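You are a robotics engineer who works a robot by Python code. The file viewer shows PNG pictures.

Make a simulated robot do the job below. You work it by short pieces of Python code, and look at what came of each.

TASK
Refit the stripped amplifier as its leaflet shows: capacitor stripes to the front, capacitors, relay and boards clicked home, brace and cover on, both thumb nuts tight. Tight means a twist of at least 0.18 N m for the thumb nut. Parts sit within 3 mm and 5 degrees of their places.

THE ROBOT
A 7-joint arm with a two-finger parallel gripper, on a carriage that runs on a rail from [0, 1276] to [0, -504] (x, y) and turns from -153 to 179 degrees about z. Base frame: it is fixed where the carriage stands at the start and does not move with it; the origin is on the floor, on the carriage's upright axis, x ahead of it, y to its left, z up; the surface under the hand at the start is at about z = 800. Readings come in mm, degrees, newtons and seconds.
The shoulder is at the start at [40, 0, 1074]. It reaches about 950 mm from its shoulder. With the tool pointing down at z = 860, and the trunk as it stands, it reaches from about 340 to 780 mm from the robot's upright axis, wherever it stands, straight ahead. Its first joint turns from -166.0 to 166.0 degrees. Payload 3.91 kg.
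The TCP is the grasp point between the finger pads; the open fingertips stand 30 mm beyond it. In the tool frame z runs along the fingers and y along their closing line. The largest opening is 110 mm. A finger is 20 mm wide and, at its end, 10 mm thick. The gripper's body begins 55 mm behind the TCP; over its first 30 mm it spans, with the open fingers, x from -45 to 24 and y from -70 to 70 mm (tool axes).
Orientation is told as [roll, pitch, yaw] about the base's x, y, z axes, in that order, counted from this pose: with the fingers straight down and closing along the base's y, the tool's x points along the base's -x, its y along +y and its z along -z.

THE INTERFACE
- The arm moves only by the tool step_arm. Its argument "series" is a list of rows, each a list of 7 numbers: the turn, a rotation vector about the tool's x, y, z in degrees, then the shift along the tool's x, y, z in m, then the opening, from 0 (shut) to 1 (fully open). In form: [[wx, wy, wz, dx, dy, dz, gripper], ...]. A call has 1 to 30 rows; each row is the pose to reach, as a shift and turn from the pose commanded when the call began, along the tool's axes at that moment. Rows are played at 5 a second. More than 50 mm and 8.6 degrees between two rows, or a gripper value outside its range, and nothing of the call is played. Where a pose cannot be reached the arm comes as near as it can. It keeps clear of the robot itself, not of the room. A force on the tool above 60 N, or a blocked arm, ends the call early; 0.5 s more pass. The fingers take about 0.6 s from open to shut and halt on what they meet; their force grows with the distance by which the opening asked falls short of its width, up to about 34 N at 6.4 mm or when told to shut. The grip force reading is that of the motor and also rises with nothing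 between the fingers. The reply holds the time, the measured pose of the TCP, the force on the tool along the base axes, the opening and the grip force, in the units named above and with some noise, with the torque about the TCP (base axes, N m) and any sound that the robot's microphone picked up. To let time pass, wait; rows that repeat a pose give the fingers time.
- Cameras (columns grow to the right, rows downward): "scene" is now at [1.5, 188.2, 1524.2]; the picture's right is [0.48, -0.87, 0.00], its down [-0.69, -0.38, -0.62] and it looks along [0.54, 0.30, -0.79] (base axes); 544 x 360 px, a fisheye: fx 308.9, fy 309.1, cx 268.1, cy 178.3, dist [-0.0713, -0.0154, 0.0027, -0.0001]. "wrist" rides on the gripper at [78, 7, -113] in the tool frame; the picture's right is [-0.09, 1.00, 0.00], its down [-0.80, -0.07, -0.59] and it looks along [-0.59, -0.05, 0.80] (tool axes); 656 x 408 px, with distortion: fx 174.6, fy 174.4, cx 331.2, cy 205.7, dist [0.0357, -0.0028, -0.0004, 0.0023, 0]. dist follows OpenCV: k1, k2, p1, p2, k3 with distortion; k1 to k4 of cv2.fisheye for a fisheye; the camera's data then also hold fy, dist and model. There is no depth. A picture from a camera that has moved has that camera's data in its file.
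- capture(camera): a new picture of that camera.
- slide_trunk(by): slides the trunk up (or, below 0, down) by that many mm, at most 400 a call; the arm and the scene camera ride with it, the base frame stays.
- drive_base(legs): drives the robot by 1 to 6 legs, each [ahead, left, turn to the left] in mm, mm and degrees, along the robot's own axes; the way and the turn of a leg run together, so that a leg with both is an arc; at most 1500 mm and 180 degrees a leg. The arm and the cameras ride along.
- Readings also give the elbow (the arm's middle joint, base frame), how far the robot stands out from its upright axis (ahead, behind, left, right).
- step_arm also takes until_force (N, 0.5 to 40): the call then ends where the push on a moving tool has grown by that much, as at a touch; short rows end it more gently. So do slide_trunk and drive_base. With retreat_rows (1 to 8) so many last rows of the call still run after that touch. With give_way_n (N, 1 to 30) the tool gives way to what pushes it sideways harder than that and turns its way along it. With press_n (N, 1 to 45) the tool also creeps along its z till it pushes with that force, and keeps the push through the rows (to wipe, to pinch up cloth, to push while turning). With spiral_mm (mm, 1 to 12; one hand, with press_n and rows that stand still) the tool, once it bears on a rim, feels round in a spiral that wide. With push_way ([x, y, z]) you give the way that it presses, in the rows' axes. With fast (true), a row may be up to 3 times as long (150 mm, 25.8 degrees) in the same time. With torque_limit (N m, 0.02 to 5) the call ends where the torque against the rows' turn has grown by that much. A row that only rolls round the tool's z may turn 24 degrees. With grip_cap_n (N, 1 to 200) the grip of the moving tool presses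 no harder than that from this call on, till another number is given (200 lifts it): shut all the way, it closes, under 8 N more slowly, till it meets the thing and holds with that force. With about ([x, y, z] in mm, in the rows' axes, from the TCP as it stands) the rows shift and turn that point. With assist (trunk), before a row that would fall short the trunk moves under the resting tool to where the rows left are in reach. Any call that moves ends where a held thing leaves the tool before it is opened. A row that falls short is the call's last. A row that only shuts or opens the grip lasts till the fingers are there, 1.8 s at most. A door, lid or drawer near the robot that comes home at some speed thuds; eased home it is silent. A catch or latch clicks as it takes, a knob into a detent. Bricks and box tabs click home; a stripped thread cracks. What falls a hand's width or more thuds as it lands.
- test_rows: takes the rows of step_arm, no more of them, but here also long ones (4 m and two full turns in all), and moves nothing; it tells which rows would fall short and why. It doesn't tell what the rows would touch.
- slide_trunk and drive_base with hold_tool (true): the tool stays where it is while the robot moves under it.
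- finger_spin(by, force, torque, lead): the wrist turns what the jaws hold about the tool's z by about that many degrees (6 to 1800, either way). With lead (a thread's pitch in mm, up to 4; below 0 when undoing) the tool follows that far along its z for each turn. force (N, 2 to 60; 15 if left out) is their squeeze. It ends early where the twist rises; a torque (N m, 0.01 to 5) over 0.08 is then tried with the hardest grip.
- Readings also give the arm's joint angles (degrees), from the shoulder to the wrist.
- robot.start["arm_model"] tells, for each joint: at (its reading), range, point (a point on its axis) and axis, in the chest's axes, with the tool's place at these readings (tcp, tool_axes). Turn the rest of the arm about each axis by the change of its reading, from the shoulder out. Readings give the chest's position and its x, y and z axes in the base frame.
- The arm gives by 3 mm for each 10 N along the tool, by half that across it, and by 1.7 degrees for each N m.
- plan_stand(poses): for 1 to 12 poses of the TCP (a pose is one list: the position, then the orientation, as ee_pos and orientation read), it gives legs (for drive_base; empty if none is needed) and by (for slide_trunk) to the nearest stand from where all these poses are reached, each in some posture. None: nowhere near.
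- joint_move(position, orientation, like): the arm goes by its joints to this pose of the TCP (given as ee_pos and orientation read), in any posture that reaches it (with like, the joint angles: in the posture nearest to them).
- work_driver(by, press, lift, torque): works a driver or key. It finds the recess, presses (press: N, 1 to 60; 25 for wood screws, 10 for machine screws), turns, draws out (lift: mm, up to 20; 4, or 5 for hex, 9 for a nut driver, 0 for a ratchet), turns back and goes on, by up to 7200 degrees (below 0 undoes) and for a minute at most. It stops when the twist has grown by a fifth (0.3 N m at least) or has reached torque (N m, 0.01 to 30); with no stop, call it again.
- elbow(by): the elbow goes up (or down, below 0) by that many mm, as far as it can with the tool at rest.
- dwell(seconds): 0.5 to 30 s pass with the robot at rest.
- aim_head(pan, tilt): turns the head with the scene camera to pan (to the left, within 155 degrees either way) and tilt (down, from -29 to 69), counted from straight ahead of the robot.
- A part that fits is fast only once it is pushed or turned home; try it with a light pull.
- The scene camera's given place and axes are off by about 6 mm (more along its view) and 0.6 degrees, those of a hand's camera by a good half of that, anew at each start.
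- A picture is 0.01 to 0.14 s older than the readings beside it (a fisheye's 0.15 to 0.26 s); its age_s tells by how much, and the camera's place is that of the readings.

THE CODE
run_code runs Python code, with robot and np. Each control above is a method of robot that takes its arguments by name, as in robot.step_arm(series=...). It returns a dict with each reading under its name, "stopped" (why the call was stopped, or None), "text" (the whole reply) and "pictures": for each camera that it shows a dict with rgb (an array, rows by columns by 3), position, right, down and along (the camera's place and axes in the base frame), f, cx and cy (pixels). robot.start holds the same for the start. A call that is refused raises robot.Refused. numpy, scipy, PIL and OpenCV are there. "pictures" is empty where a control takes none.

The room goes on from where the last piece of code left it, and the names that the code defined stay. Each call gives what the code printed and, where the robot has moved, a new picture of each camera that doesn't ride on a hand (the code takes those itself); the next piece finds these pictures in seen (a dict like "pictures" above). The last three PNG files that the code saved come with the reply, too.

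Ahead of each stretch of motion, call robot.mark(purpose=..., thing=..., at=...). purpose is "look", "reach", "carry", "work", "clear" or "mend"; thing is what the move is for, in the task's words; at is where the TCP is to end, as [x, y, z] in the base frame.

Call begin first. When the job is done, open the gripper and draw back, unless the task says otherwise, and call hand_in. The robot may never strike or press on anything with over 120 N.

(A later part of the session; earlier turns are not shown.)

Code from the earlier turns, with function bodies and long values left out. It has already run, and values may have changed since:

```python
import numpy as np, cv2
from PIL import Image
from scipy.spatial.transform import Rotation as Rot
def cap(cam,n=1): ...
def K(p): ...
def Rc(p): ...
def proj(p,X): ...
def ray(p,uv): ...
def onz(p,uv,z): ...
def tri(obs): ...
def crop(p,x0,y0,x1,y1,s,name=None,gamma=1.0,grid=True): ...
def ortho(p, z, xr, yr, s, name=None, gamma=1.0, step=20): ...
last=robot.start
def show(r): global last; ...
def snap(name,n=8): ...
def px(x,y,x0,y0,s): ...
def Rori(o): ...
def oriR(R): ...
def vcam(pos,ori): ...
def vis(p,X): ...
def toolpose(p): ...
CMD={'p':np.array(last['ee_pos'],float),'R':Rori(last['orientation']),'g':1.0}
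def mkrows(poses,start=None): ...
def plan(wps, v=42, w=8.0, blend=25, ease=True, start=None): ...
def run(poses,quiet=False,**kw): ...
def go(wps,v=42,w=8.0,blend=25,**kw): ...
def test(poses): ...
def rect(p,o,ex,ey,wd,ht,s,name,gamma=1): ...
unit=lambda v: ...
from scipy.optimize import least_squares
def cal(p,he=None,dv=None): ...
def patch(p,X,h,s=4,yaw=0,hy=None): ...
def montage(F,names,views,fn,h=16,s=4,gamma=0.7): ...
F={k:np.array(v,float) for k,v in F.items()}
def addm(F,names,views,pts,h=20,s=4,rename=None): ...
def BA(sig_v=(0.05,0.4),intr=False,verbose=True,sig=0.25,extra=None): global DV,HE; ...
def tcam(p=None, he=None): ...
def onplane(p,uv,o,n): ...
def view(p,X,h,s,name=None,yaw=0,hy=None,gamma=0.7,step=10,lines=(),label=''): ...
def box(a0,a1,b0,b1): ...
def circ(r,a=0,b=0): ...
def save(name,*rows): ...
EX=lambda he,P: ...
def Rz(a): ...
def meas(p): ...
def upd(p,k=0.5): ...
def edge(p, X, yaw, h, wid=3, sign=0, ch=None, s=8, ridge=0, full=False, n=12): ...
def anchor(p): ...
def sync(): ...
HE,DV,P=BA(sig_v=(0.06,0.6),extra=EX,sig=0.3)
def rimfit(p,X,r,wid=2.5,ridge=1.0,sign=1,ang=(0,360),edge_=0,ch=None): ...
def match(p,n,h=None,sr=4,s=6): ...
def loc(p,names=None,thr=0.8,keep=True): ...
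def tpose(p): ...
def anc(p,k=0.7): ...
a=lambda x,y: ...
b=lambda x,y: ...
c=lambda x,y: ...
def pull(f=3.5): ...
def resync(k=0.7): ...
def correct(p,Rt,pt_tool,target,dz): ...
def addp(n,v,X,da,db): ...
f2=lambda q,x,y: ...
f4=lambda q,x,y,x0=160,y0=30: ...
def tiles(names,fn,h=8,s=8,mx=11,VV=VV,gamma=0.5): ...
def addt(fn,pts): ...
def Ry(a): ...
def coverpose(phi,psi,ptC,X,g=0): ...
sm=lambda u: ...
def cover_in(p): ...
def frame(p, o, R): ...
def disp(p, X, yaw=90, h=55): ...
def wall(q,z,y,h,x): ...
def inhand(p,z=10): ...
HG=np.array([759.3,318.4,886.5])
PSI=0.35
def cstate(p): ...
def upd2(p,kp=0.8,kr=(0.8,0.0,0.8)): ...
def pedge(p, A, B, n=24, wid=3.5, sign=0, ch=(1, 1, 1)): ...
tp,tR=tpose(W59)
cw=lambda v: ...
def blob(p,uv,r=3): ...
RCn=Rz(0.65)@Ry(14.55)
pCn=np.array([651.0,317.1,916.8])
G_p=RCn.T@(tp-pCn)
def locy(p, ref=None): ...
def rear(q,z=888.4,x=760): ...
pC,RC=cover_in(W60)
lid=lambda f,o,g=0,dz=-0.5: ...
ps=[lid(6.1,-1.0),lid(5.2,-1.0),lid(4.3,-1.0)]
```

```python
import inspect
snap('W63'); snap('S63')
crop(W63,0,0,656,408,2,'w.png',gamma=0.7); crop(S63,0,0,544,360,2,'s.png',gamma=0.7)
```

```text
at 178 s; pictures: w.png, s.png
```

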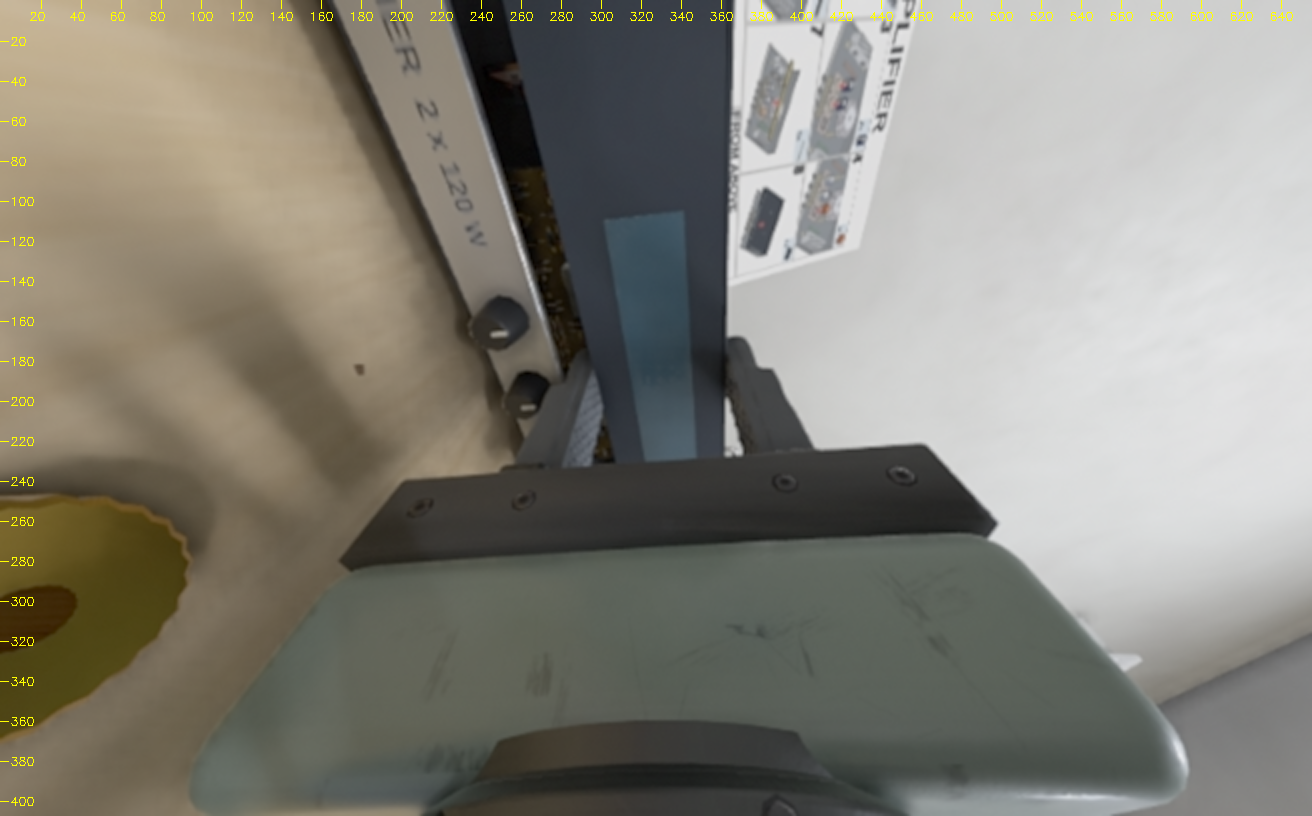

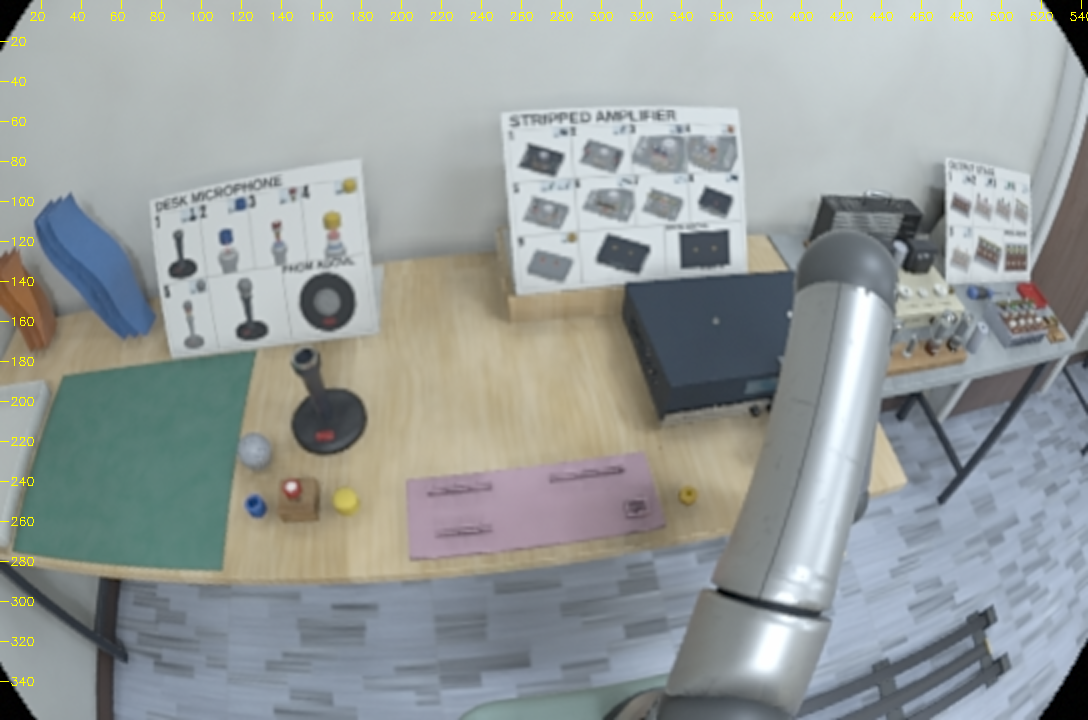

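```python
p0=CMD['p'].copy(); R0=CMD['R'].copy()
poses=[(p0,R0,0.535)]
for d,dz in [(3,0),(8,0.2),(13,0.3),(17,0.3),(21,0.3),(25,0.5),(31,1),(38,3),(42,5)]:
    poses.append((p0+[-d,0,dz],R0,0.535))
test(poses)
robot.mark(purpose='clear',thing='cover',at=[float(x) for x in poses[-1][0]])
r=run(poses); print(r['text'])
snap('W64'); snap('S64')
crop(W64,0,0,656,408,2,'w.png',gamma=0.7); crop(S64,290,110,450,270,6,'s.png',gamma=0.7)
```

```text
every row is in reach
t: 180.5 | ee_pos: [464.3, 316.9, 886.3] | orientation: [87.1, 0.0, -89.1] | ft_force: [0.7, -1.2, 0.4] | torque: [-0.02, 0.01, 0.02] | opening: 58.7 | gripper_force: 0.2 | joint angles: [36.9, 58.3, -18.5, 123.2, 132.7, 98.8, -79.6]
    {"joints allow a turn about the tool's z of": [360.0, -110.0]}
t: 180.5
ee_pos: [464.3, 316.9, 886.3]
orientation: [87.1, 0.0, -89.1]
ft_force: [0.7, -1.2, 0.4]
torque: [-0.02, 0.01, 0.02]
opening: 58.7
gripper_force: 0.2
joint angles: [36.9, 58.3, -18.5, 123.2, 132.7, 98.8, -79.6]
elbow: [305.4, 407.8, 1241.6]
joints allow a turn about the tool's z of: [360.0, -110.0]
trunk travel left (down, up): [-520.0, 70.0]
robot x, y, heading: [-3.8, 622.8, -0.1]
stands out: [498.0, 209.0, 864.0, 1336.0]
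chest position: [-0.6, 620.7, 1074.3]
chest axes: [[1.0, -0.0015, 0.0001], [0.0015, 1.0, 0.0], [-0.0001, 0.0, 1.0]]
head pan, tilt: [-7.9, 46.9]
at 181 s; pictures: scene, w.png, s.png
```

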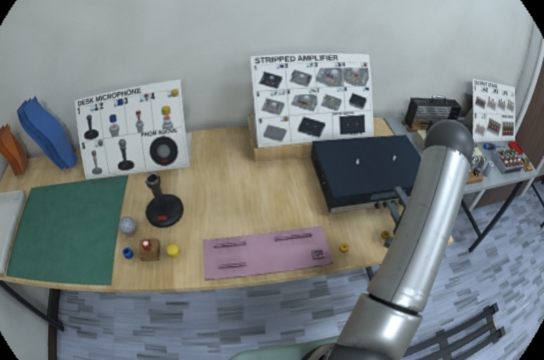

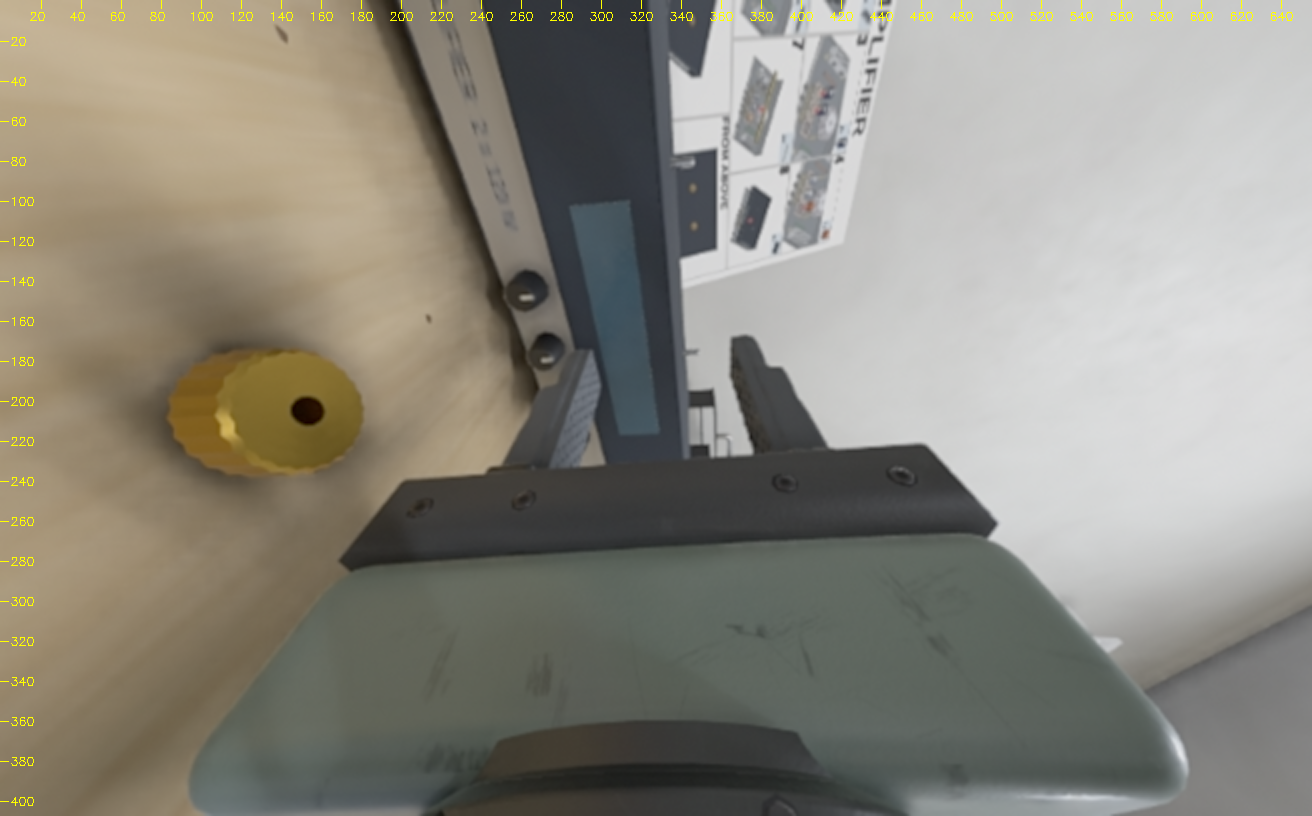

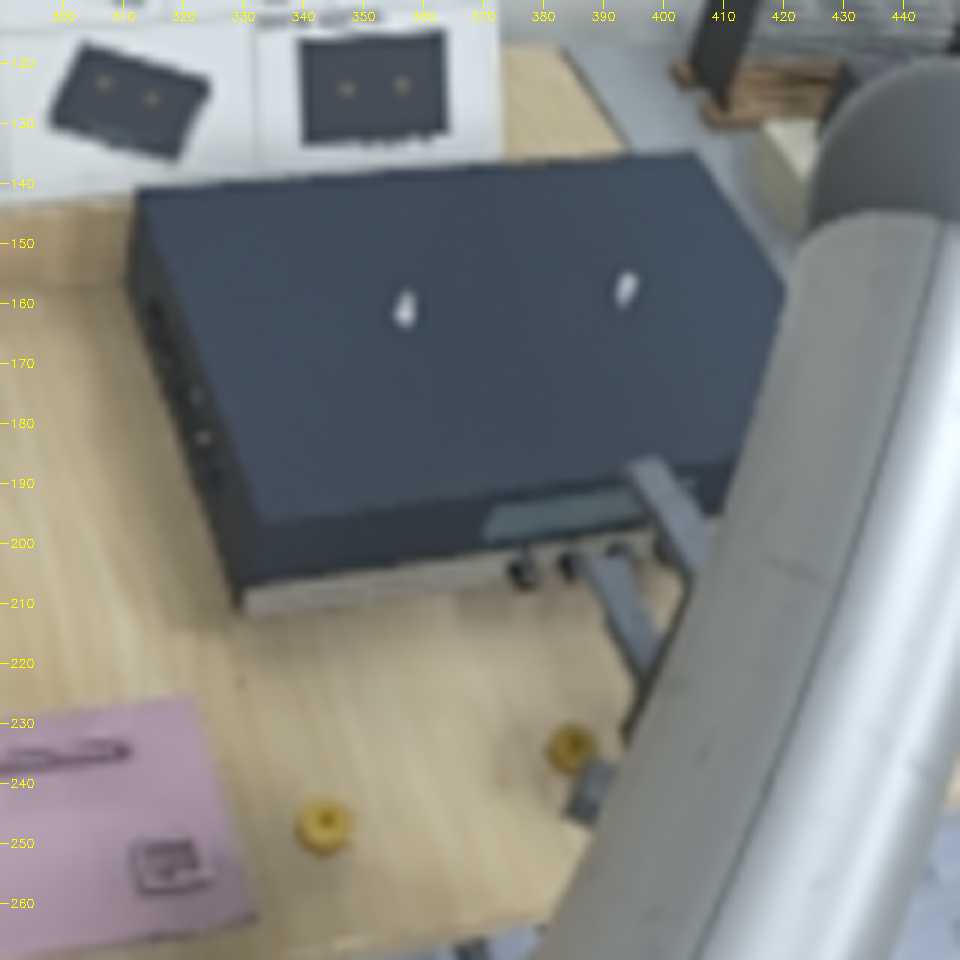

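```python
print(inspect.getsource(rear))
try: print(rear(S64))
except Exception as e: print('err',e)
q=cal(W64)
im=crop(W64,180,0,400,240,4,None,gamma=0.6)
def dl(im,q,A,B,x0,y0,s,col=(255,0,0)):
    P=np.linspace(A,B,40); uv=proj(q,P); pts=((uv-[x0,y0]+0.5)*s*16).round().astype(np.int32)
    cv2.polylines(im,[pts],False,col,1,cv2.LINE_AA,4)
for z in (800,838,889): dl(im,q,[518.9,140,z],[518.9,490,z],180,0,4)
dl(im,q,[759,140,889],[759,490,889],180,0,4,(0,255,0))
for s in ('s1','s2'): dl(im,q,F[s],F[s]-[0,0,15],180,0,4,(0,255,0))
Image.fromarray(im).save('w.png')
print(q['position'])
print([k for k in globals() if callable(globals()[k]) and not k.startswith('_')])
```

```text
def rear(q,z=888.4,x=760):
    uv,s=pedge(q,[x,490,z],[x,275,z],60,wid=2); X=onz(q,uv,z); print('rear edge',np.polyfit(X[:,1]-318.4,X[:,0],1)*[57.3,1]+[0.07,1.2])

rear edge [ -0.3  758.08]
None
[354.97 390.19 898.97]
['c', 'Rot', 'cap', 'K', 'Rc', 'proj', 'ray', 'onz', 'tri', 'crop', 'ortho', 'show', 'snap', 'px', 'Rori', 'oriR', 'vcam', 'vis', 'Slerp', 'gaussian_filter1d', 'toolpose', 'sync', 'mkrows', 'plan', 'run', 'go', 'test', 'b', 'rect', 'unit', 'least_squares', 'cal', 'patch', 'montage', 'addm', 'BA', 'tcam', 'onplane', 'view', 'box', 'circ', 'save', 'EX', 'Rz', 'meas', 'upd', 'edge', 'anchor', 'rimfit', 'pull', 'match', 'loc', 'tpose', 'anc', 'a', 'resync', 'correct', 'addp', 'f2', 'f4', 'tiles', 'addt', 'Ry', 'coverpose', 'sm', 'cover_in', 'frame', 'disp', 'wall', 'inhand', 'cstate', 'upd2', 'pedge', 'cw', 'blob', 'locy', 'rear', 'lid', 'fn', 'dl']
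at 181 s; pictures: w.png
```

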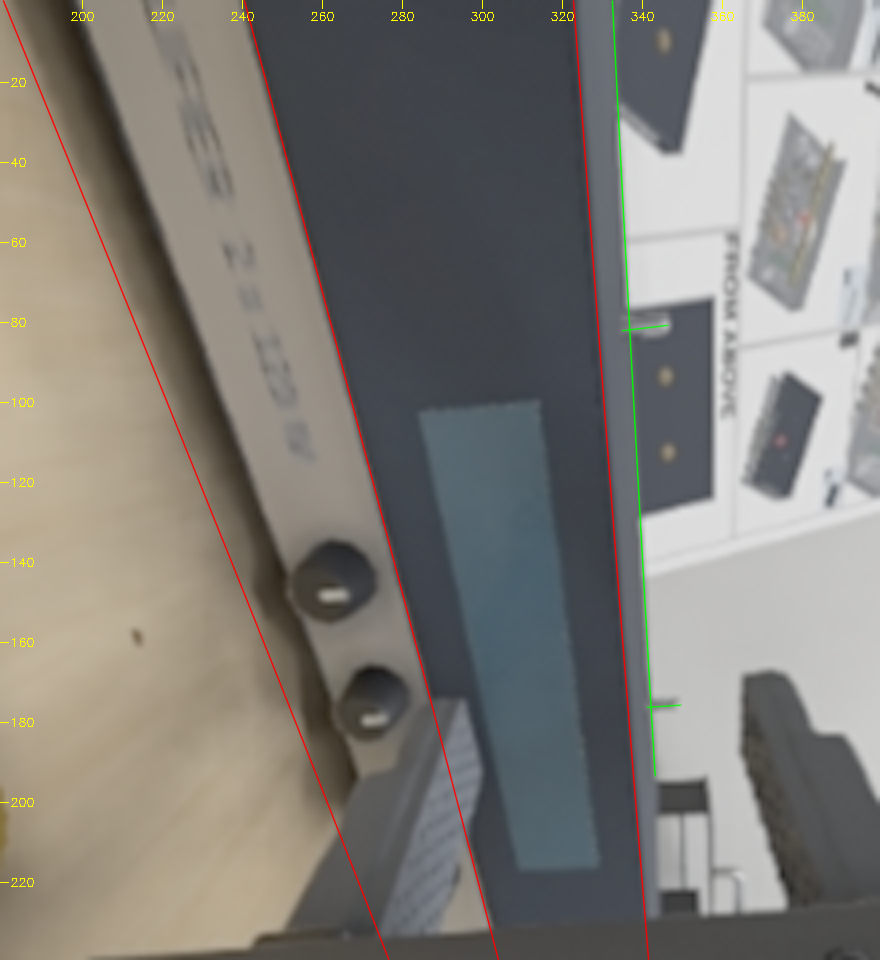

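```python
AM=robot.start['arm_model']; print(AM)
n1=F['n1']
wps=[([452,322,905],[72,0,-88],0.5),([425,345,925],[25,0,-80],0.45),([n1[0],n1[1],890],[0,0,-75],0.42),([n1[0],n1[1],858],[0,0,-75],0.42)]
poses=plan(wps,blend=20); print(len(poses)); test(poses)
```

```text
{'at': [-2.27, 9.46, -4.11, 112.31, 0.78, 58.26, -2.19], 'range': [[-164.0, 164.0], [-84.0, 118.0], [-147.0, 147.0], [2.0, 147.0], [-164.0, 164.0], [-115.0, 115.0], [-172.0, 172.0]], 'point': [[40.0, 0.0, -160.0], [40.0, 0.0, 0.0], [58.7, 0.7, 112.5], [139.7, 1.2, 368.6], [257.5, -2.7, 340.2], [465.5, -10.7, 211.4], [465.5, -10.7, 141.4]], 'axis': [[0.0, 0.0, -1.0], [-0.0397, 0.9992, 0.0], [0.1642, 0.0065, 0.9864], [0.031, 0.9994, -0.0118], [0.8498, -0.0326, -0.526], [0.0382, 0.9993, -0.0002], [0.0, -0.0002, -1.0]], 'slides': [False, False, False, False, False, False, False], 'tcp': [465.5, -10.7, 6.4], 'tool_axes': [[-1.0, 0.0, 0.0], [0.0, 1.0, -0.0002], [0.0, -0.0002, -1.0]]}
26
would fall short: row 14, 15, 16, 17, 18, 19, 20, 21, 22, 23, 24, 25, 26 (row 14: joint 2, 6 at its end (1 is at the shoulder); short by 5.0 mm and 9.0 degrees; another posture of the arm reaches the last pose; with assist the robot looks for a place from which the rows are in reach)
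at 181 s; pictures: scene
```

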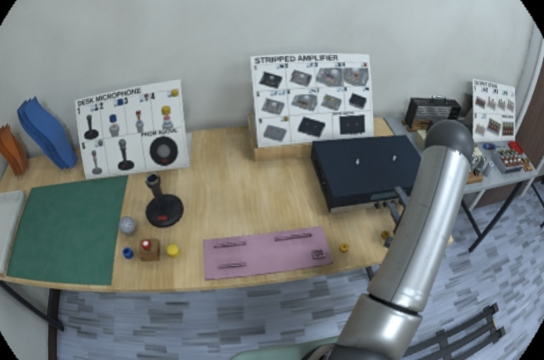

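```python
print(CMD, oriR(CMD['R']), Rori([87.1,0,-89.1]))
for p_,R_,g_ in poses: print(p_,np.round(oriR(R_),1),round(g_,2))
```

```text
{'p': array([464.62, 316.72, 884.84]), 'R': array([[-0.01,  0.05,  1.  ],
       [ 1.  ,  0.  ,  0.01],
       [-0.  ,  1.  , -0.05]]), 'g': 0.535} [-72.38 -87.35 -14.34] [[ 0.05 -1.    0.06]
 [ 0.01 -0.06 -1.  ]
 [ 1.    0.05  0.01]]
[464.26 316.87 885.41] [-21.1 -87.5 -67.7] 0.53
[463.58 317.15 886.48] [  20.   -84.2 -112.8] 0.53
[462.69 317.53 887.92] [  29.2  -78.8 -127.2] 0.53
[461.79 317.9  889.35] [  30.6  -73.2 -133.9] 0.53
[460.89 318.28 890.79] [  29.9  -67.6 -138.6] 0.52
[460.   318.65 892.22] [  28.4  -62.1 -142.6] 0.52
[459.1  319.03 893.65] [  26.4  -56.6 -146.3] 0.52
[458.16 319.42 895.16] [  24.1  -51.2 -149.8] 0.52
[456.82 320.06 897.16] [  21.6  -45.8 -153.2] 0.51
[455.34 320.86 899.16] [  18.9  -40.6 -156.7] 0.51
[453.73 321.83 901.15] [  15.9  -35.5 -160.2] 0.51
[451.97 322.98 903.13] [  12.8  -30.6 -163.9] 0.51
[450.08 324.29 905.12] [   9.4  -25.8 -167.6] 0.5
[448.06 325.78 907.09] [   5.9  -21.3 -171.6] 0.5
[445.89 327.44 909.06] [   2.5  -18.  -175.2] 0.5
[443.59 329.27 911.03] [   2.6  -25.6 -174. ] 0.49
[441.15 331.27 912.99] [   2.5  -33.3 -172.7] 0.48
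[438.46 333.53 915.03] [   2.1  -40.9 -171.3] 0.47
[433.15 338.01 918.05] [   1.5  -48.5 -169.6] 0.47
[428.48 341.84 918.61] [   0.3  -56.1 -167.5] 0.46
[424.49 344.97 916.67] [  -1.9  -63.7 -164.4] 0.45
[421.2  347.42 912.22] [  -3.6  -71.3 -161.2] 0.44
[417.77 349.71 902.65] [  -8.4  -78.8 -155.2] 0.43
[414.31 351.97 886.06] [ -32.5  -85.8 -129.7] 0.42
[413.53 352.49 874.1 ] [-72.4 -87.4 -89.3] 0.42
[413.53 352.49 858.  ] [-72.4 -87.4 -89.3] 0.42
at 181 s; pictures: none, as the robot has not moved
```

```python
R0=np.diag([-1.,1,-1]); print(oriR(CMD['R']))
wps=[([452,322,905],[72,0,-88],0.5),([425,345,915],[25,0,-80],0.45),([n1[0],n1[1],885],[0,0,-75],0.42),([n1[0],n1[1],856],[0,0,-75],0.42)]
poses=plan(wps,blend=20); print(len(poses)); test(poses)
def fk(qd):
    T=np.eye(4)
    for i in range(7):
        ax=np.array(AM['axis'][i],float); ax/=np.linalg.norm(ax); pt=np.array(AM['point'][i],float)
        Rj=Rot.from_rotvec(ax*np.radians(qd[i]-AM['at'][i])).as_matrix()
        A=np.eye(4); A[:3,:3]=Rj; A[:3,3]=pt-Rj@pt; T=T@A
    return T[:3,:3]@np.array(AM['tcp'])+T[:3,3]+np.array(last['chest position']), T[:3,:3]@np.array(AM['tool_axes']).T
def ikpath(poses,qs=None):
    qq=np.array(last['joint angles'] if qs is None else qs,float)
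    for p_,R_,g_ in poses:
        def res(x):
            a_,b_=fk(x); return np.r_[a_-p_,np.degrees(Rot.from_matrix(b_@R_.T).as_rotvec())*3,(x-qq)*0.02*np.array([2,2,2,2,1,1,1])]
        qq=least_squares(res,qq).x; print(np.round(p_),np.round(oriR(R_)),np.round(qq))
    return qq
print(fk(last['joint angles']))
qe=ikpath(poses)
```

```text
[ 87.42  -0.03 -89.29]
14
every row is in reach
(array([465.03, 315.64, 886.5 ]), array([[-0.02,  0.05,  1.  ],
       [ 1.  ,  0.  ,  0.02],
       [-0.  ,  1.  , -0.05]]))
[462. 318. 889.] [ 84.  -0. -89.] [ 36.  56. -19. 125. 132.  96. -79.]
[458. 320. 896.] [ 79.  -0. -89.] [ 36.  52. -21. 127. 129.  89. -77.]
[454. 321. 900.] [ 71.  -0. -88.] [ 34.  47. -22. 128. 125.  80. -75.]
[450. 324. 904.] [ 63.  -0. -87.] [ 33.  43. -23. 129. 121.  70. -71.]
[445. 329. 907.] [ 56.  -1. -85.] [ 31.  39. -24. 129. 115.  61. -67.]
[438. 334. 910.] [ 48.  -1. -84.] [ 29.  35. -24. 128. 108.  52. -61.]
[433. 338. 911.] [ 41.  -1. -83.] [ 28.  32. -24. 127.  99.  44. -53.]
[428. 342. 911.] [ 33.  -0. -81.] [ 26.  31. -25. 126.  87.  38. -42.]
[425. 345. 908.] [ 26.  -0. -80.] [ 23.  30. -25. 124.  73.  34. -28.]
[421. 347. 904.] [ 18.  -0. -79.] [ 19.  31. -26. 121.  59.  33. -14.]
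[418. 350. 896.] [ 11.  -0. -77.] [ 16.  33. -28. 119.  46.  33.  -2.]
[414. 352. 882.] [  3.  -0. -76.] [ 13.  36. -29. 117.  35.  34.   9.]
[414. 352. 871.] [  0.   0. -75.] [ 12.  38. -29. 115.  32.  35.  12.]
[414. 352. 856.] [  0.   0. -75.] [ 12.  40. -29. 115.  34.  33.  10.]
at 181 s; pictures: scene
```

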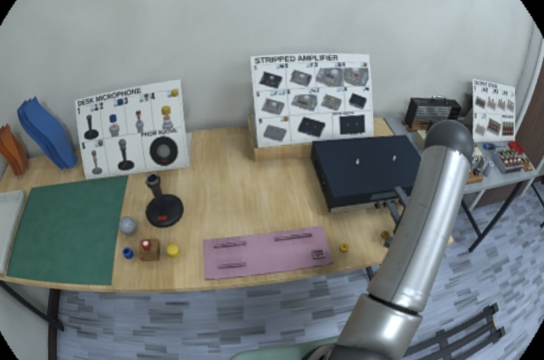

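```python
robot.mark(purpose='reach',thing='thumb nut',at=[413.5,352.5,833.0])
r=run(poses)
snap('W65'); snap('S65')
q=loc(W65,names=['sp1','sp2','sp3','n1','n2'],keep=False)
tp,tR=tpose(W65); print(tp,oriR(tR),CMD['p'])
crop(W65,0,0,656,408,2,'w.png',gamma=0.7)
save('v.png',[view(q,F['n1'],30,10,lines=[circ(13)] if len(inspect.signature(circ).parameters)==1 else ())])
print(rimfit(q,F['n1'],3,wid=1.5,edge_=1))
```

```text
t: 183.7 | ee_pos: [413.9, 351.8, 856.6] | orientation: [-0.1, 0.2, -74.9] | ft_force: [-1.0, -0.8, 0.2] | torque: [0.02, -0.03, 0.01] | opening: 46.5 | gripper_force: 0.0 | joint angles: [-1.8, 47.7, -47.8, 115.0, 53.6, 43.0, -4.9]
    {"joints allow a turn about the tool's z of": [190.0, -260.0]}
loc W65 [-0.01  0.01 -0.   -0.14 -0.22  0.09] {'n1': 0.0}
[412.43 351.67 857.12] [ -0.11   0.21 -75.02] [413.53 352.49 856.  ]
[-0.03 -0.1   2.8   0.09]
at 184 s; pictures: scene, w.png, v.png
```

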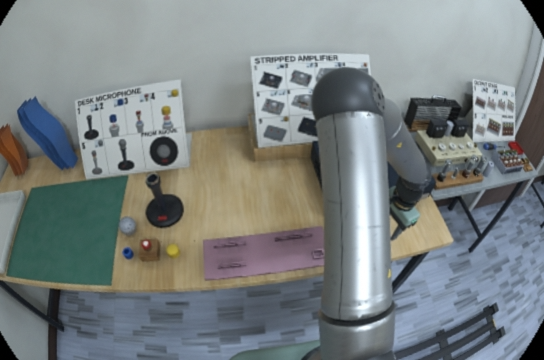

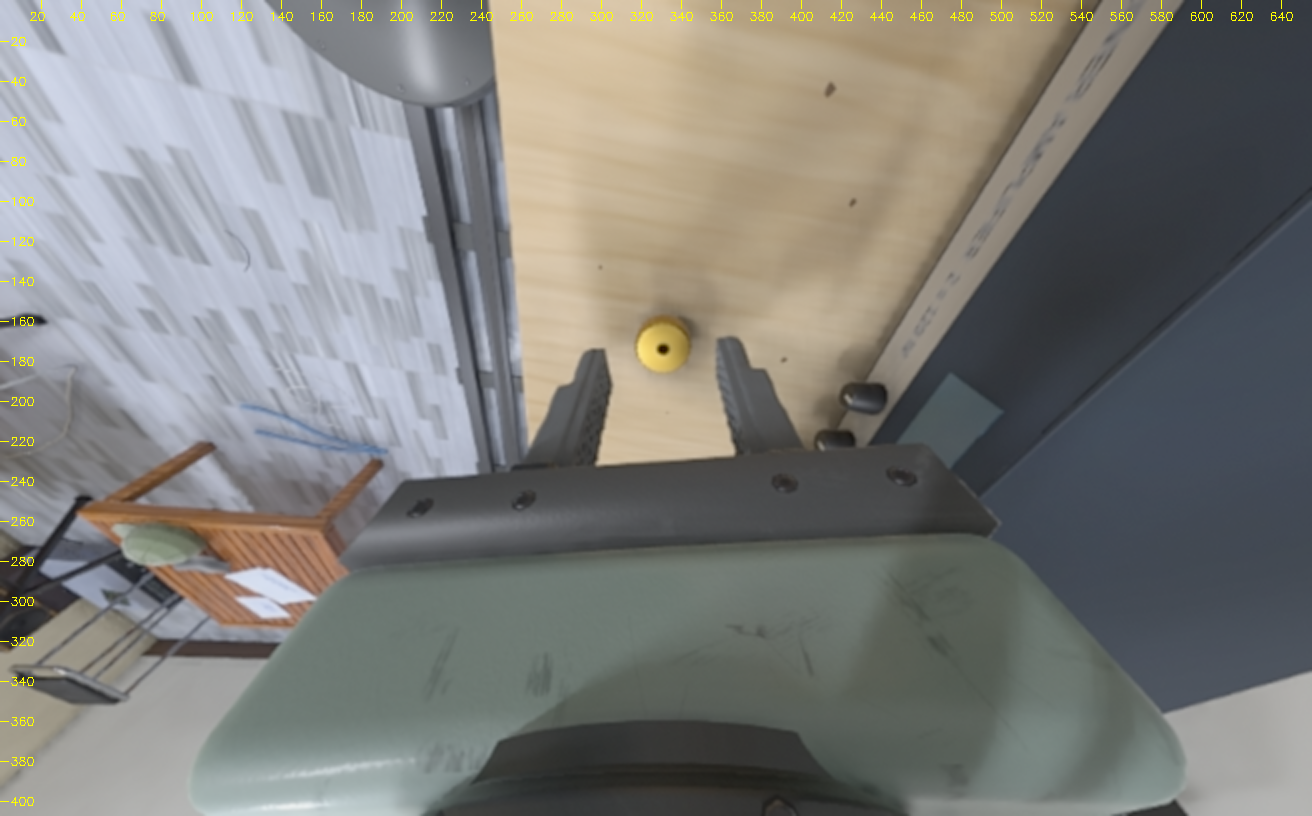

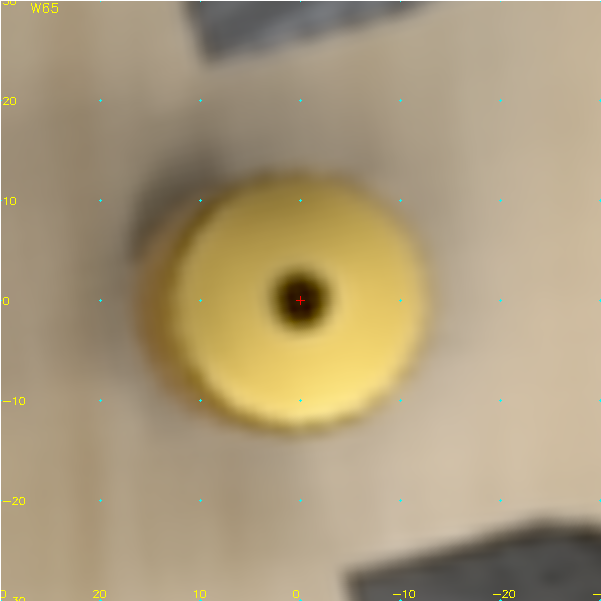

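```python
Rt=Rori([0,0,-75])
t,Rn=correct(W65,Rt,[0,0.7,0],F['n1'],833.0-(tp[2]+856.6)/2)
poses=plan([(t,Rn,0.34)],v=12)+[(t,Rn,0.0)]
print(len(poses))
r=run(poses)
snap('W66')
tc=tcam(W66); tp,tR=tpose(W66); print(tp,oriR(tR))
zt=(tp[2]+last['ee_pos'][2])/2-816.2
print(zt,rimfit(tc,[0,0.7,zt],3,wid=1.5,edge_=1))
crop(W66,280,140,390,240,8,'w.png',gamma=0.7)
```

```text
correction [  0.42   0.63 -23.86]
3
t: 185.0 | ee_pos: [413.6, 353.4, 834.9] | orientation: [-0.4, -0.1, -75.0] | ft_force: [0.5, -0.3, -1.0] | torque: [0.01, 0.03, 0.01] | opening: 25.0 | gripper_force: 34.3 | joint angles: [-0.3, 49.9, -45.2, 114.8, 56.0, 40.5, -6.4]
    {"joints allow a turn about the tool's z of": [190.0, -270.0]}
[413.05 353.6  833.99] [ -0.43  -0.03 -74.91]
18.245542706224114 [-0.6   0.05  2.9   0.07]
at 185 s; pictures: scene, w.png
```

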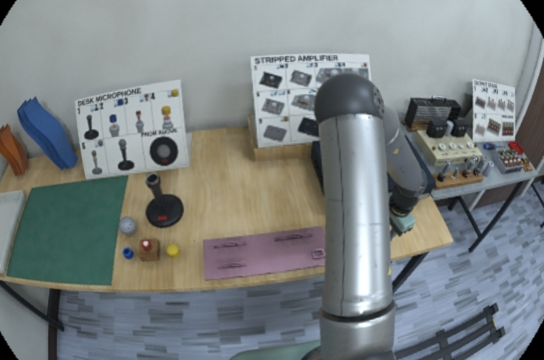

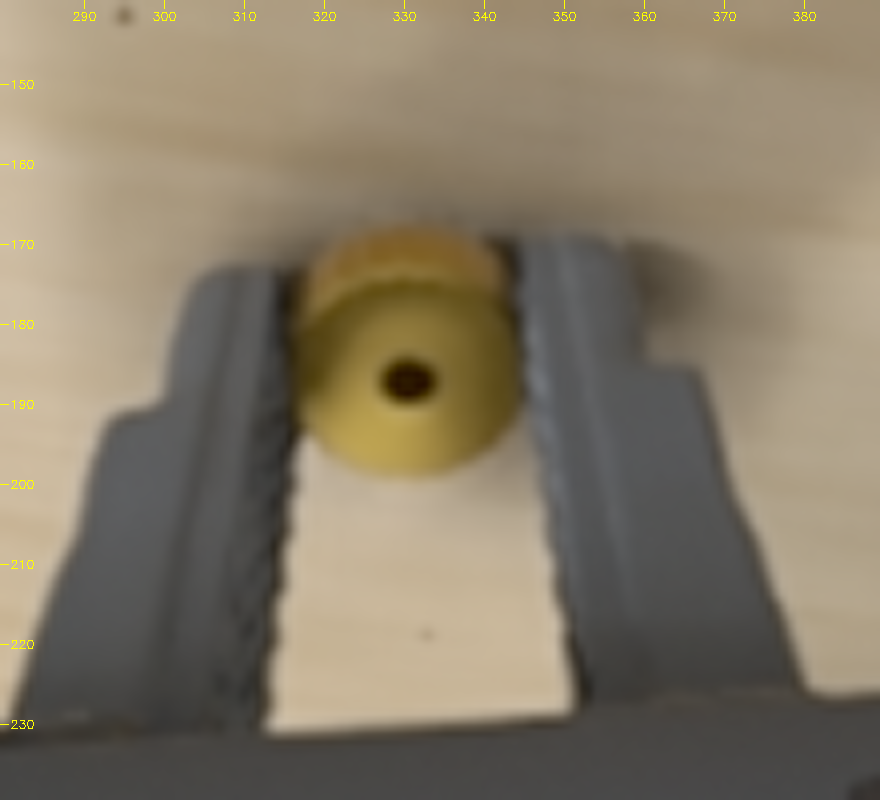

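```python
NUT=np.array([-0.6,0.75,34.4]); Rn1=Rori([-0.2,0,-75])
s2=np.array([638.7,250.7,904.7])
tgt=s2-Rn1@[NUT[0],NUT[1],0]; tgt[2]=969
pp=CMD['p'].copy()
wps=[(pp+[3,-2,45],None,0),([480,322,965],None,0),(tgt,Rn1,0)]
poses=plan(wps,blend=[25,50]); print(len(poses)); 
for a_ in poses: print(np.round(a_[0]),end=' ')
rt=test(poses)
assert 'every row' in rt['text']
robot.mark(purpose='carry',thing='thumb nut',at=[float(tgt[0]),float(tgt[1]),938.0])
r=run(poses)
snap('W67'); q=cal(W67); tp,tR=tpose(W67); print(tp,oriR(tR),CMD['p'])
print(rimfit(tcam(W67),[0,0.7,18.2],3,wid=1.5,edge_=1))
crop(W67,0,0,656,408,2,'w.png',gamma=0.7)
crop(W67,300,135,365,205,14,'v.png',gamma=0.7)
print(proj(q,[s2,s2-[0,0,15.7],F['s1'],F['s1']-[0,0,15.4]]))
```

```text
10
[415. 352. 848.] [420. 350. 876.] [440. 341. 909.] [463. 330. 939.] [490. 317. 958.] [524. 302. 966.] [560. 286. 967.] [596. 270. 968.] [623. 258. 969.] [638. 251. 969.] every row is in reach
t: 187.4 | ee_pos: [637.4, 252.6, 968.0] | orientation: [-0.5, 0.0, -75.0] | ft_force: [0.7, -1.1, -0.8] | torque: [0.01, 0.02, 0.0] | opening: 25.0 | gripper_force: 34.2 | joint angles: [14.4, 67.1, -50.6, 45.5, 45.6, 81.9, 26.6]
    {"joints allow a turn about the tool's z of": [150.0, -210.0]}
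[638.21 251.27 968.77] [ -0.46  -0.08 -74.98] [637.82 251.09 969.  ]
[-0.64  0.04  2.92  0.06]
[[330.68 165.08]
 [330.81 159.33]
 [370.9  -59.62]
 [366.71 -45.01]]
at 187 s; pictures: scene, w.png, v.png
```

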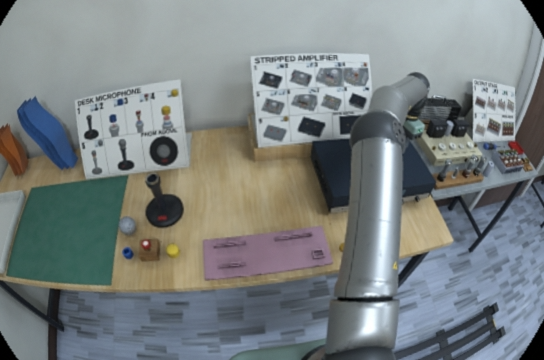

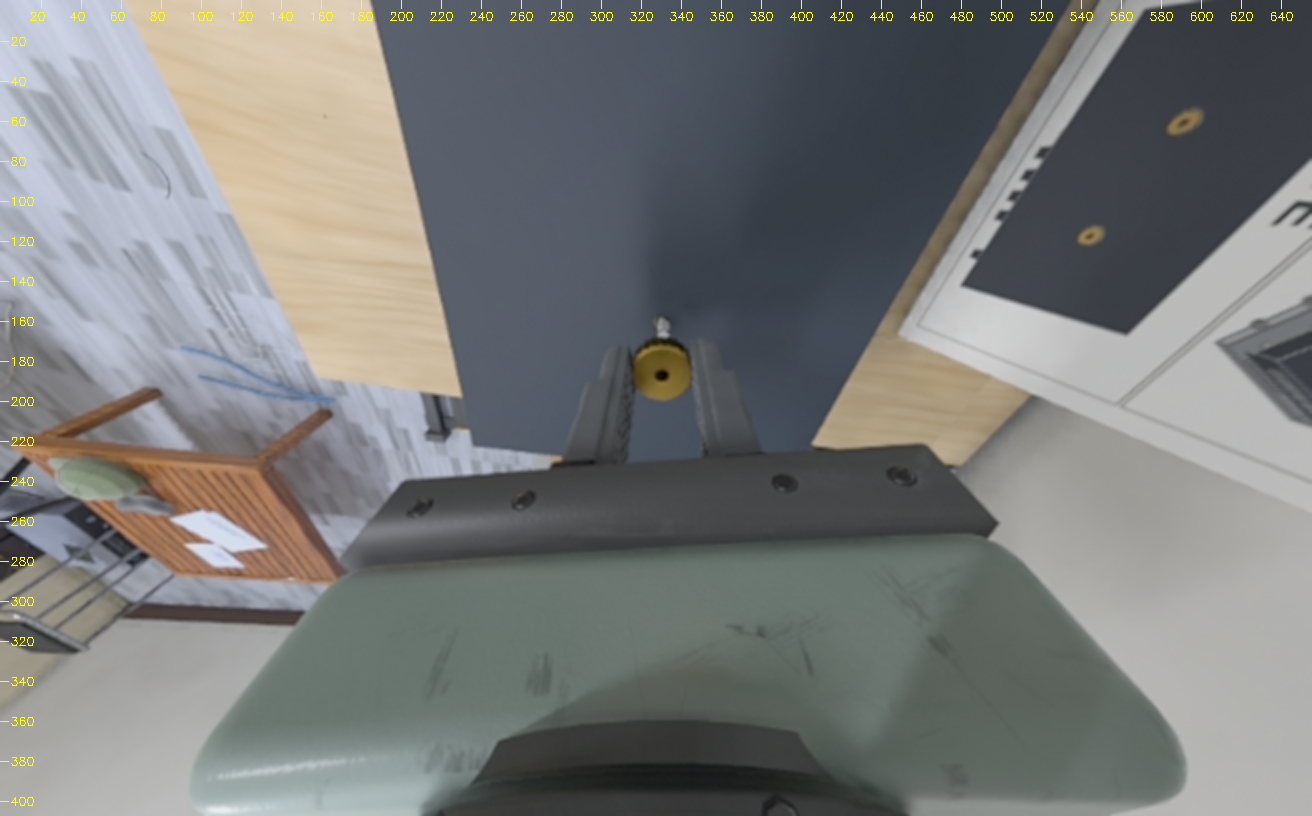

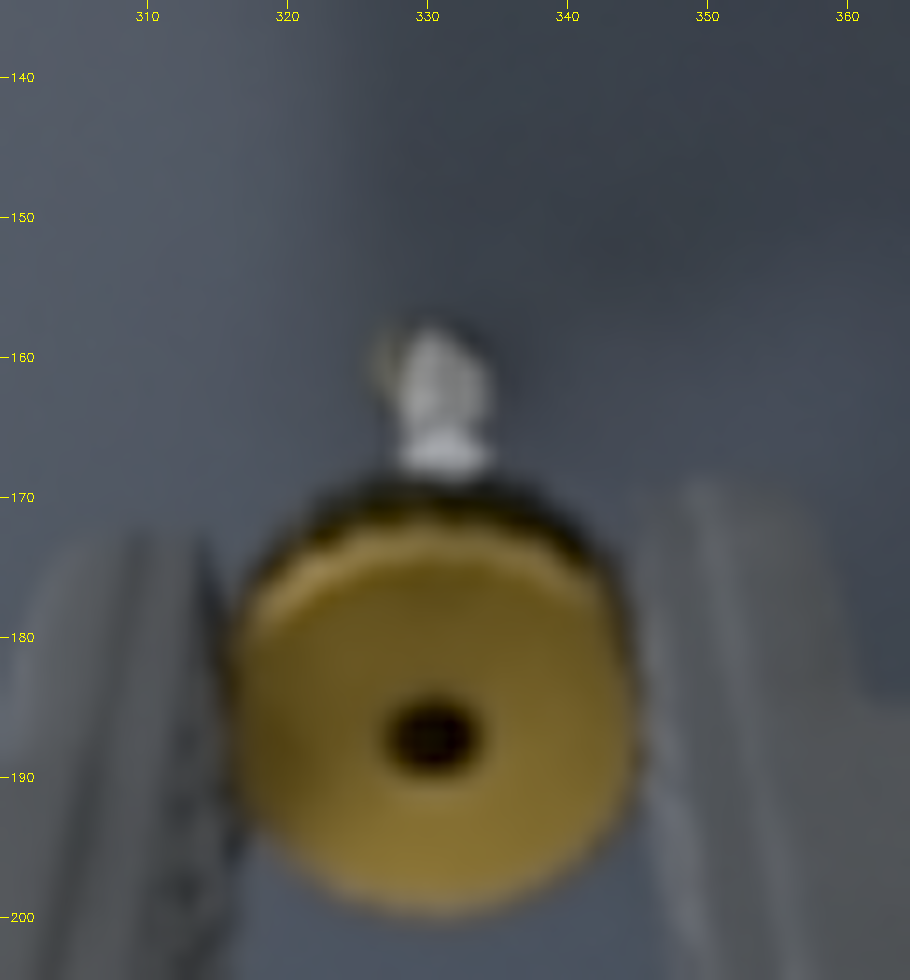

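```python
X=onz(q,[[331.2,166.8]],905.0)[0]; print(X)
Rt=Rori([-0.3,0,-75])
t,Rn=correct(W67,Rt,NUT,X,943.0-968.4)
r=go([(t,Rn,0)],v=16)
pre=np.array(last['ee_pos']); print('cmd',CMD['p'])
poses=[(t+[0,0,-1.5*k],Rn,0) for k in range(1,14)]
r=run(poses,until_force=4); print(r['text'])
snap('W68'); print(tpose(W68)[0]); print(rimfit(tcam(W68),[0,0.7,18.2],3,wid=1.5,edge_=1))
crop(W68,300,135,365,205,12,'v.png',gamma=0.7)
```

```text
[639.55 249.01 905.  ]
correction [  0.63  -1.82 -25.4 ]
t: 188.1 | ee_pos: [637.4, 249.9, 943.9] | orientation: [-0.4, 0.0, -75.1] | ft_force: [-1.1, 0.2, -1.2] | torque: [-0.02, 0.02, -0.01] | opening: 25.0 | gripper_force: 34.1 | joint angles: [14.5, 68.6, -49.8, 46.6, 45.9, 79.4, 26.1]
    {"joints allow a turn about the tool's z of": [150.0, -210.0]}
cmd [638.45 249.26 943.6 ]
t: 191.2 | ee_pos: [638.9, 250.5, 928.0] | orientation: [-0.2, 0.3, -74.8] | ft_force: [0.5, 3.2, 0.9] | torque: [0.04, -0.01, 0.02] | opening: 25.0 | gripper_force: 33.8 | joint angles: [14.8, 69.6, -48.9, 46.8, 46.2, 78.2, 25.8]
    {'stopped': "stopped in row 13: the force on the tool changed by as much as was asked; the commanded pose now lies on the row's line, as far along as the tool got", "joints allow a turn about the tool's z of": [150.0, -210.0], 'stopped in row 13': "the force on the tool changed by as much as was asked; the commanded pose now lies on the row's line, as far along as the tool got"}
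STOPPED stopped in row 13: the force on the tool changed by as much as was asked; the commanded pose now lies on the row's line, as far along as the tool got
t: 191.2
ee_pos: [638.9, 250.5, 928.0]
orientation: [-0.2, 0.3, -74.8]
ft_force: [0.5, 3.2, 0.9]
torque: [0.04, -0.01, 0.02]
opening: 25.0
gripper_force: 33.8
joint angles: [14.8, 69.6, -48.9, 46.8, 46.2, 78.2, 25.8]
elbow: [384.2, 499.7, 1183.6]
joints allow a turn about the tool's z of: [150.0, -210.0]
trunk travel left (down, up): [-519.0, 71.0]
robot x, y, heading: [-2.2, 622.6, -0.5]
stands out: [701.0, 209.0, 864.0, 1336.0]
chest position: [-0.4, 622.3, 1074.4]
chest axes: [[1.0, -0.0014, 0.0], [0.0014, 1.0, -0.0002], [0.0, 0.0002, 1.0]]
head pan, tilt: [-7.9, 46.9]
stopped in row 13: the force on the tool changed by as much as was asked; the commanded pose now lies on the row's line, as far along as the tool got
[638.12 250.25 929.47]
[-0.4   0.12  2.98  0.07]
at 191 s; pictures: scene, v.png
```

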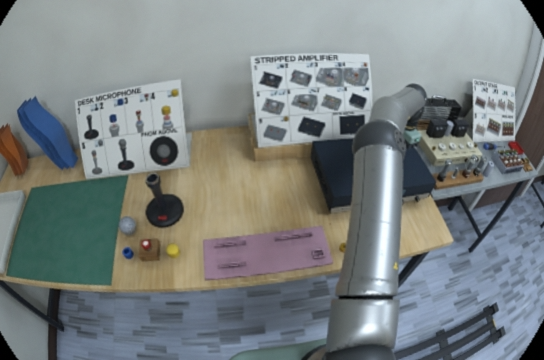

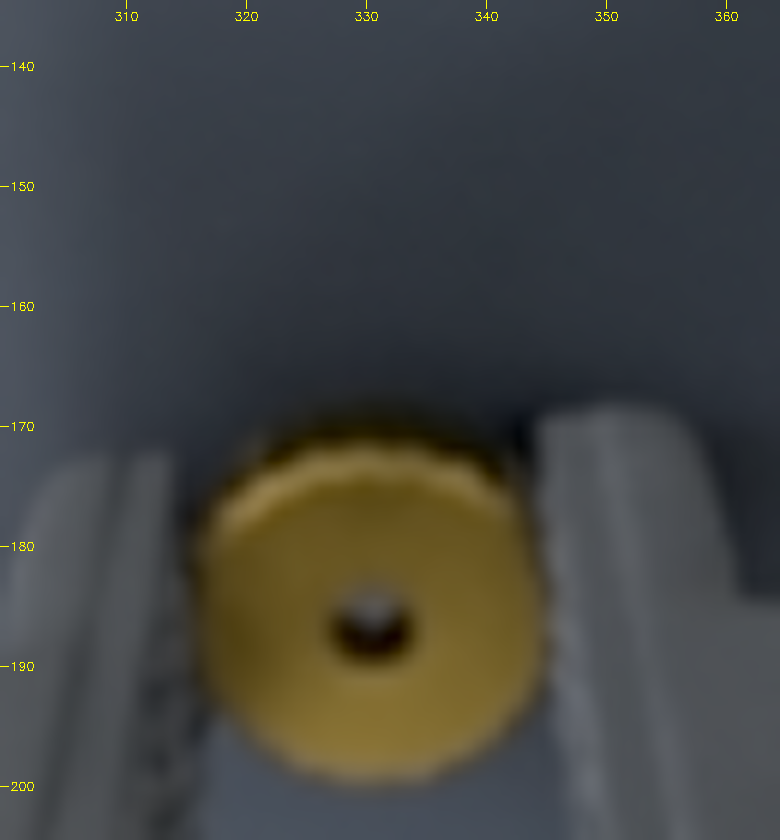

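```python
robot.mark(purpose='work',thing='thumb nut',at=[638.5,250.5,923.5])
d=CMD['R'].T@np.array([0.1,0.6,0])/1000
rows=[[0,0,float(a_),float(d[0]),float(d[1]),0.0,0.0] for a_ in (2,8,26,48,70,92,104)]
r=robot.step_arm(series=rows,press_n=4,torque_limit=0.15); show(r); sync()
snap('W69'); print(tpose(W69)[0]); print(rimfit(tcam(W69),[0,0.7,18.2],3,wid=1.5,edge_=1))
crop(W69,300,135,365,205,10,'v.png',gamma=0.7);crop(W69,0,0,656,408,2,'w.png',gamma=0.7)
```

```text
t: 193.1 | ee_pos: [638.6, 250.6, 927.7] | orientation: [-0.5, -0.4, -178.7] | ft_force: [-1.5, 3.6, 2.6] | torque: [0.06, -0.02, 0.01] | opening: 25.0 | gripper_force: 33.2 | joint angles: [12.9, 72.4, -57.3, 46.5, 54.3, 81.1, 127.6]
    {"joints allow a turn about the tool's z of": [40.0, -320.0]}
[639.38 249.76 927.25]
[-0.56  0.12  2.84  0.05]
at 193 s; pictures: scene, v.png, w.png
```

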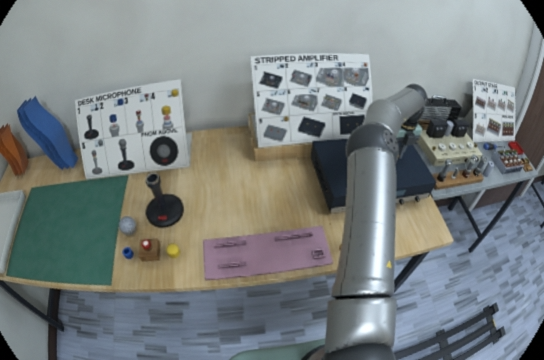

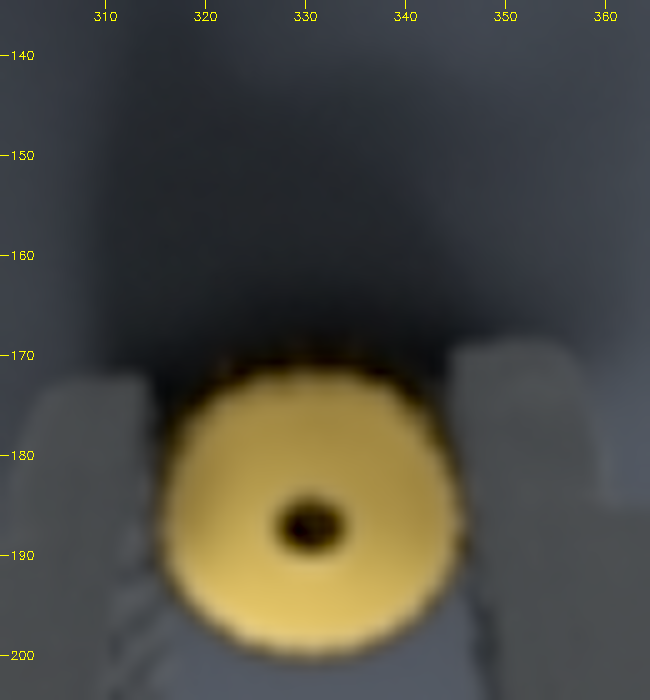

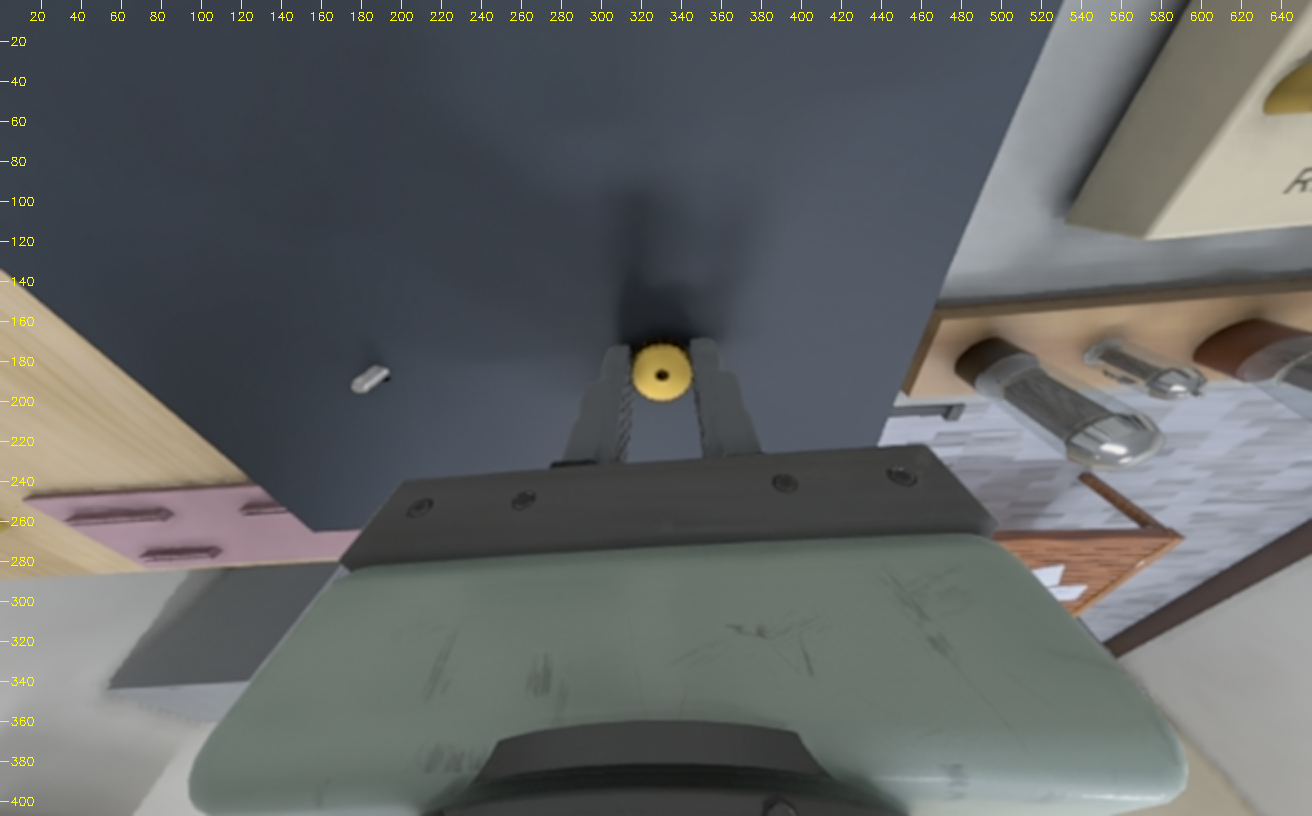

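```python
d=CMD['R'].T@np.array([-0.2,0.6,0.6])/1000
rows=[[0,0,0,float(d[0]),float(d[1]),float(d[2]),0.31]]+[[0,0,float(-a_),float(d[0]),float(d[1]),float(d[2]),0.31] for a_ in (0,12,35,58,81,104,116)]
r=robot.step_arm(series=rows); show(r); sync(); CMD['g']=0.31
snap('W70'); print(tpose(W70)[0]); print(rimfit(tcam(W70),[0,0.7,18.2],3,wid=1.5,edge_=1))
crop(W70,295,135,370,210,10,'v.png',gamma=0.7)
```

```text
t: 195.8 | ee_pos: [638.5, 249.7, 927.0] | orientation: [-0.3, 0.1, -63.0] | ft_force: [0.0, -0.6, 0.2] | torque: [-0.01, -0.01, -0.03] | opening: 34.1 | gripper_force: 0.1 | joint angles: [16.7, 67.7, -41.7, 47.1, 39.2, 75.9, 16.0]
    {"joints allow a turn about the tool's z of": [160.0, -200.0]}
[638.98 248.39 927.66]
[-0.51  0.97  2.98  0.08]
at 196 s; pictures: scene, v.png
```

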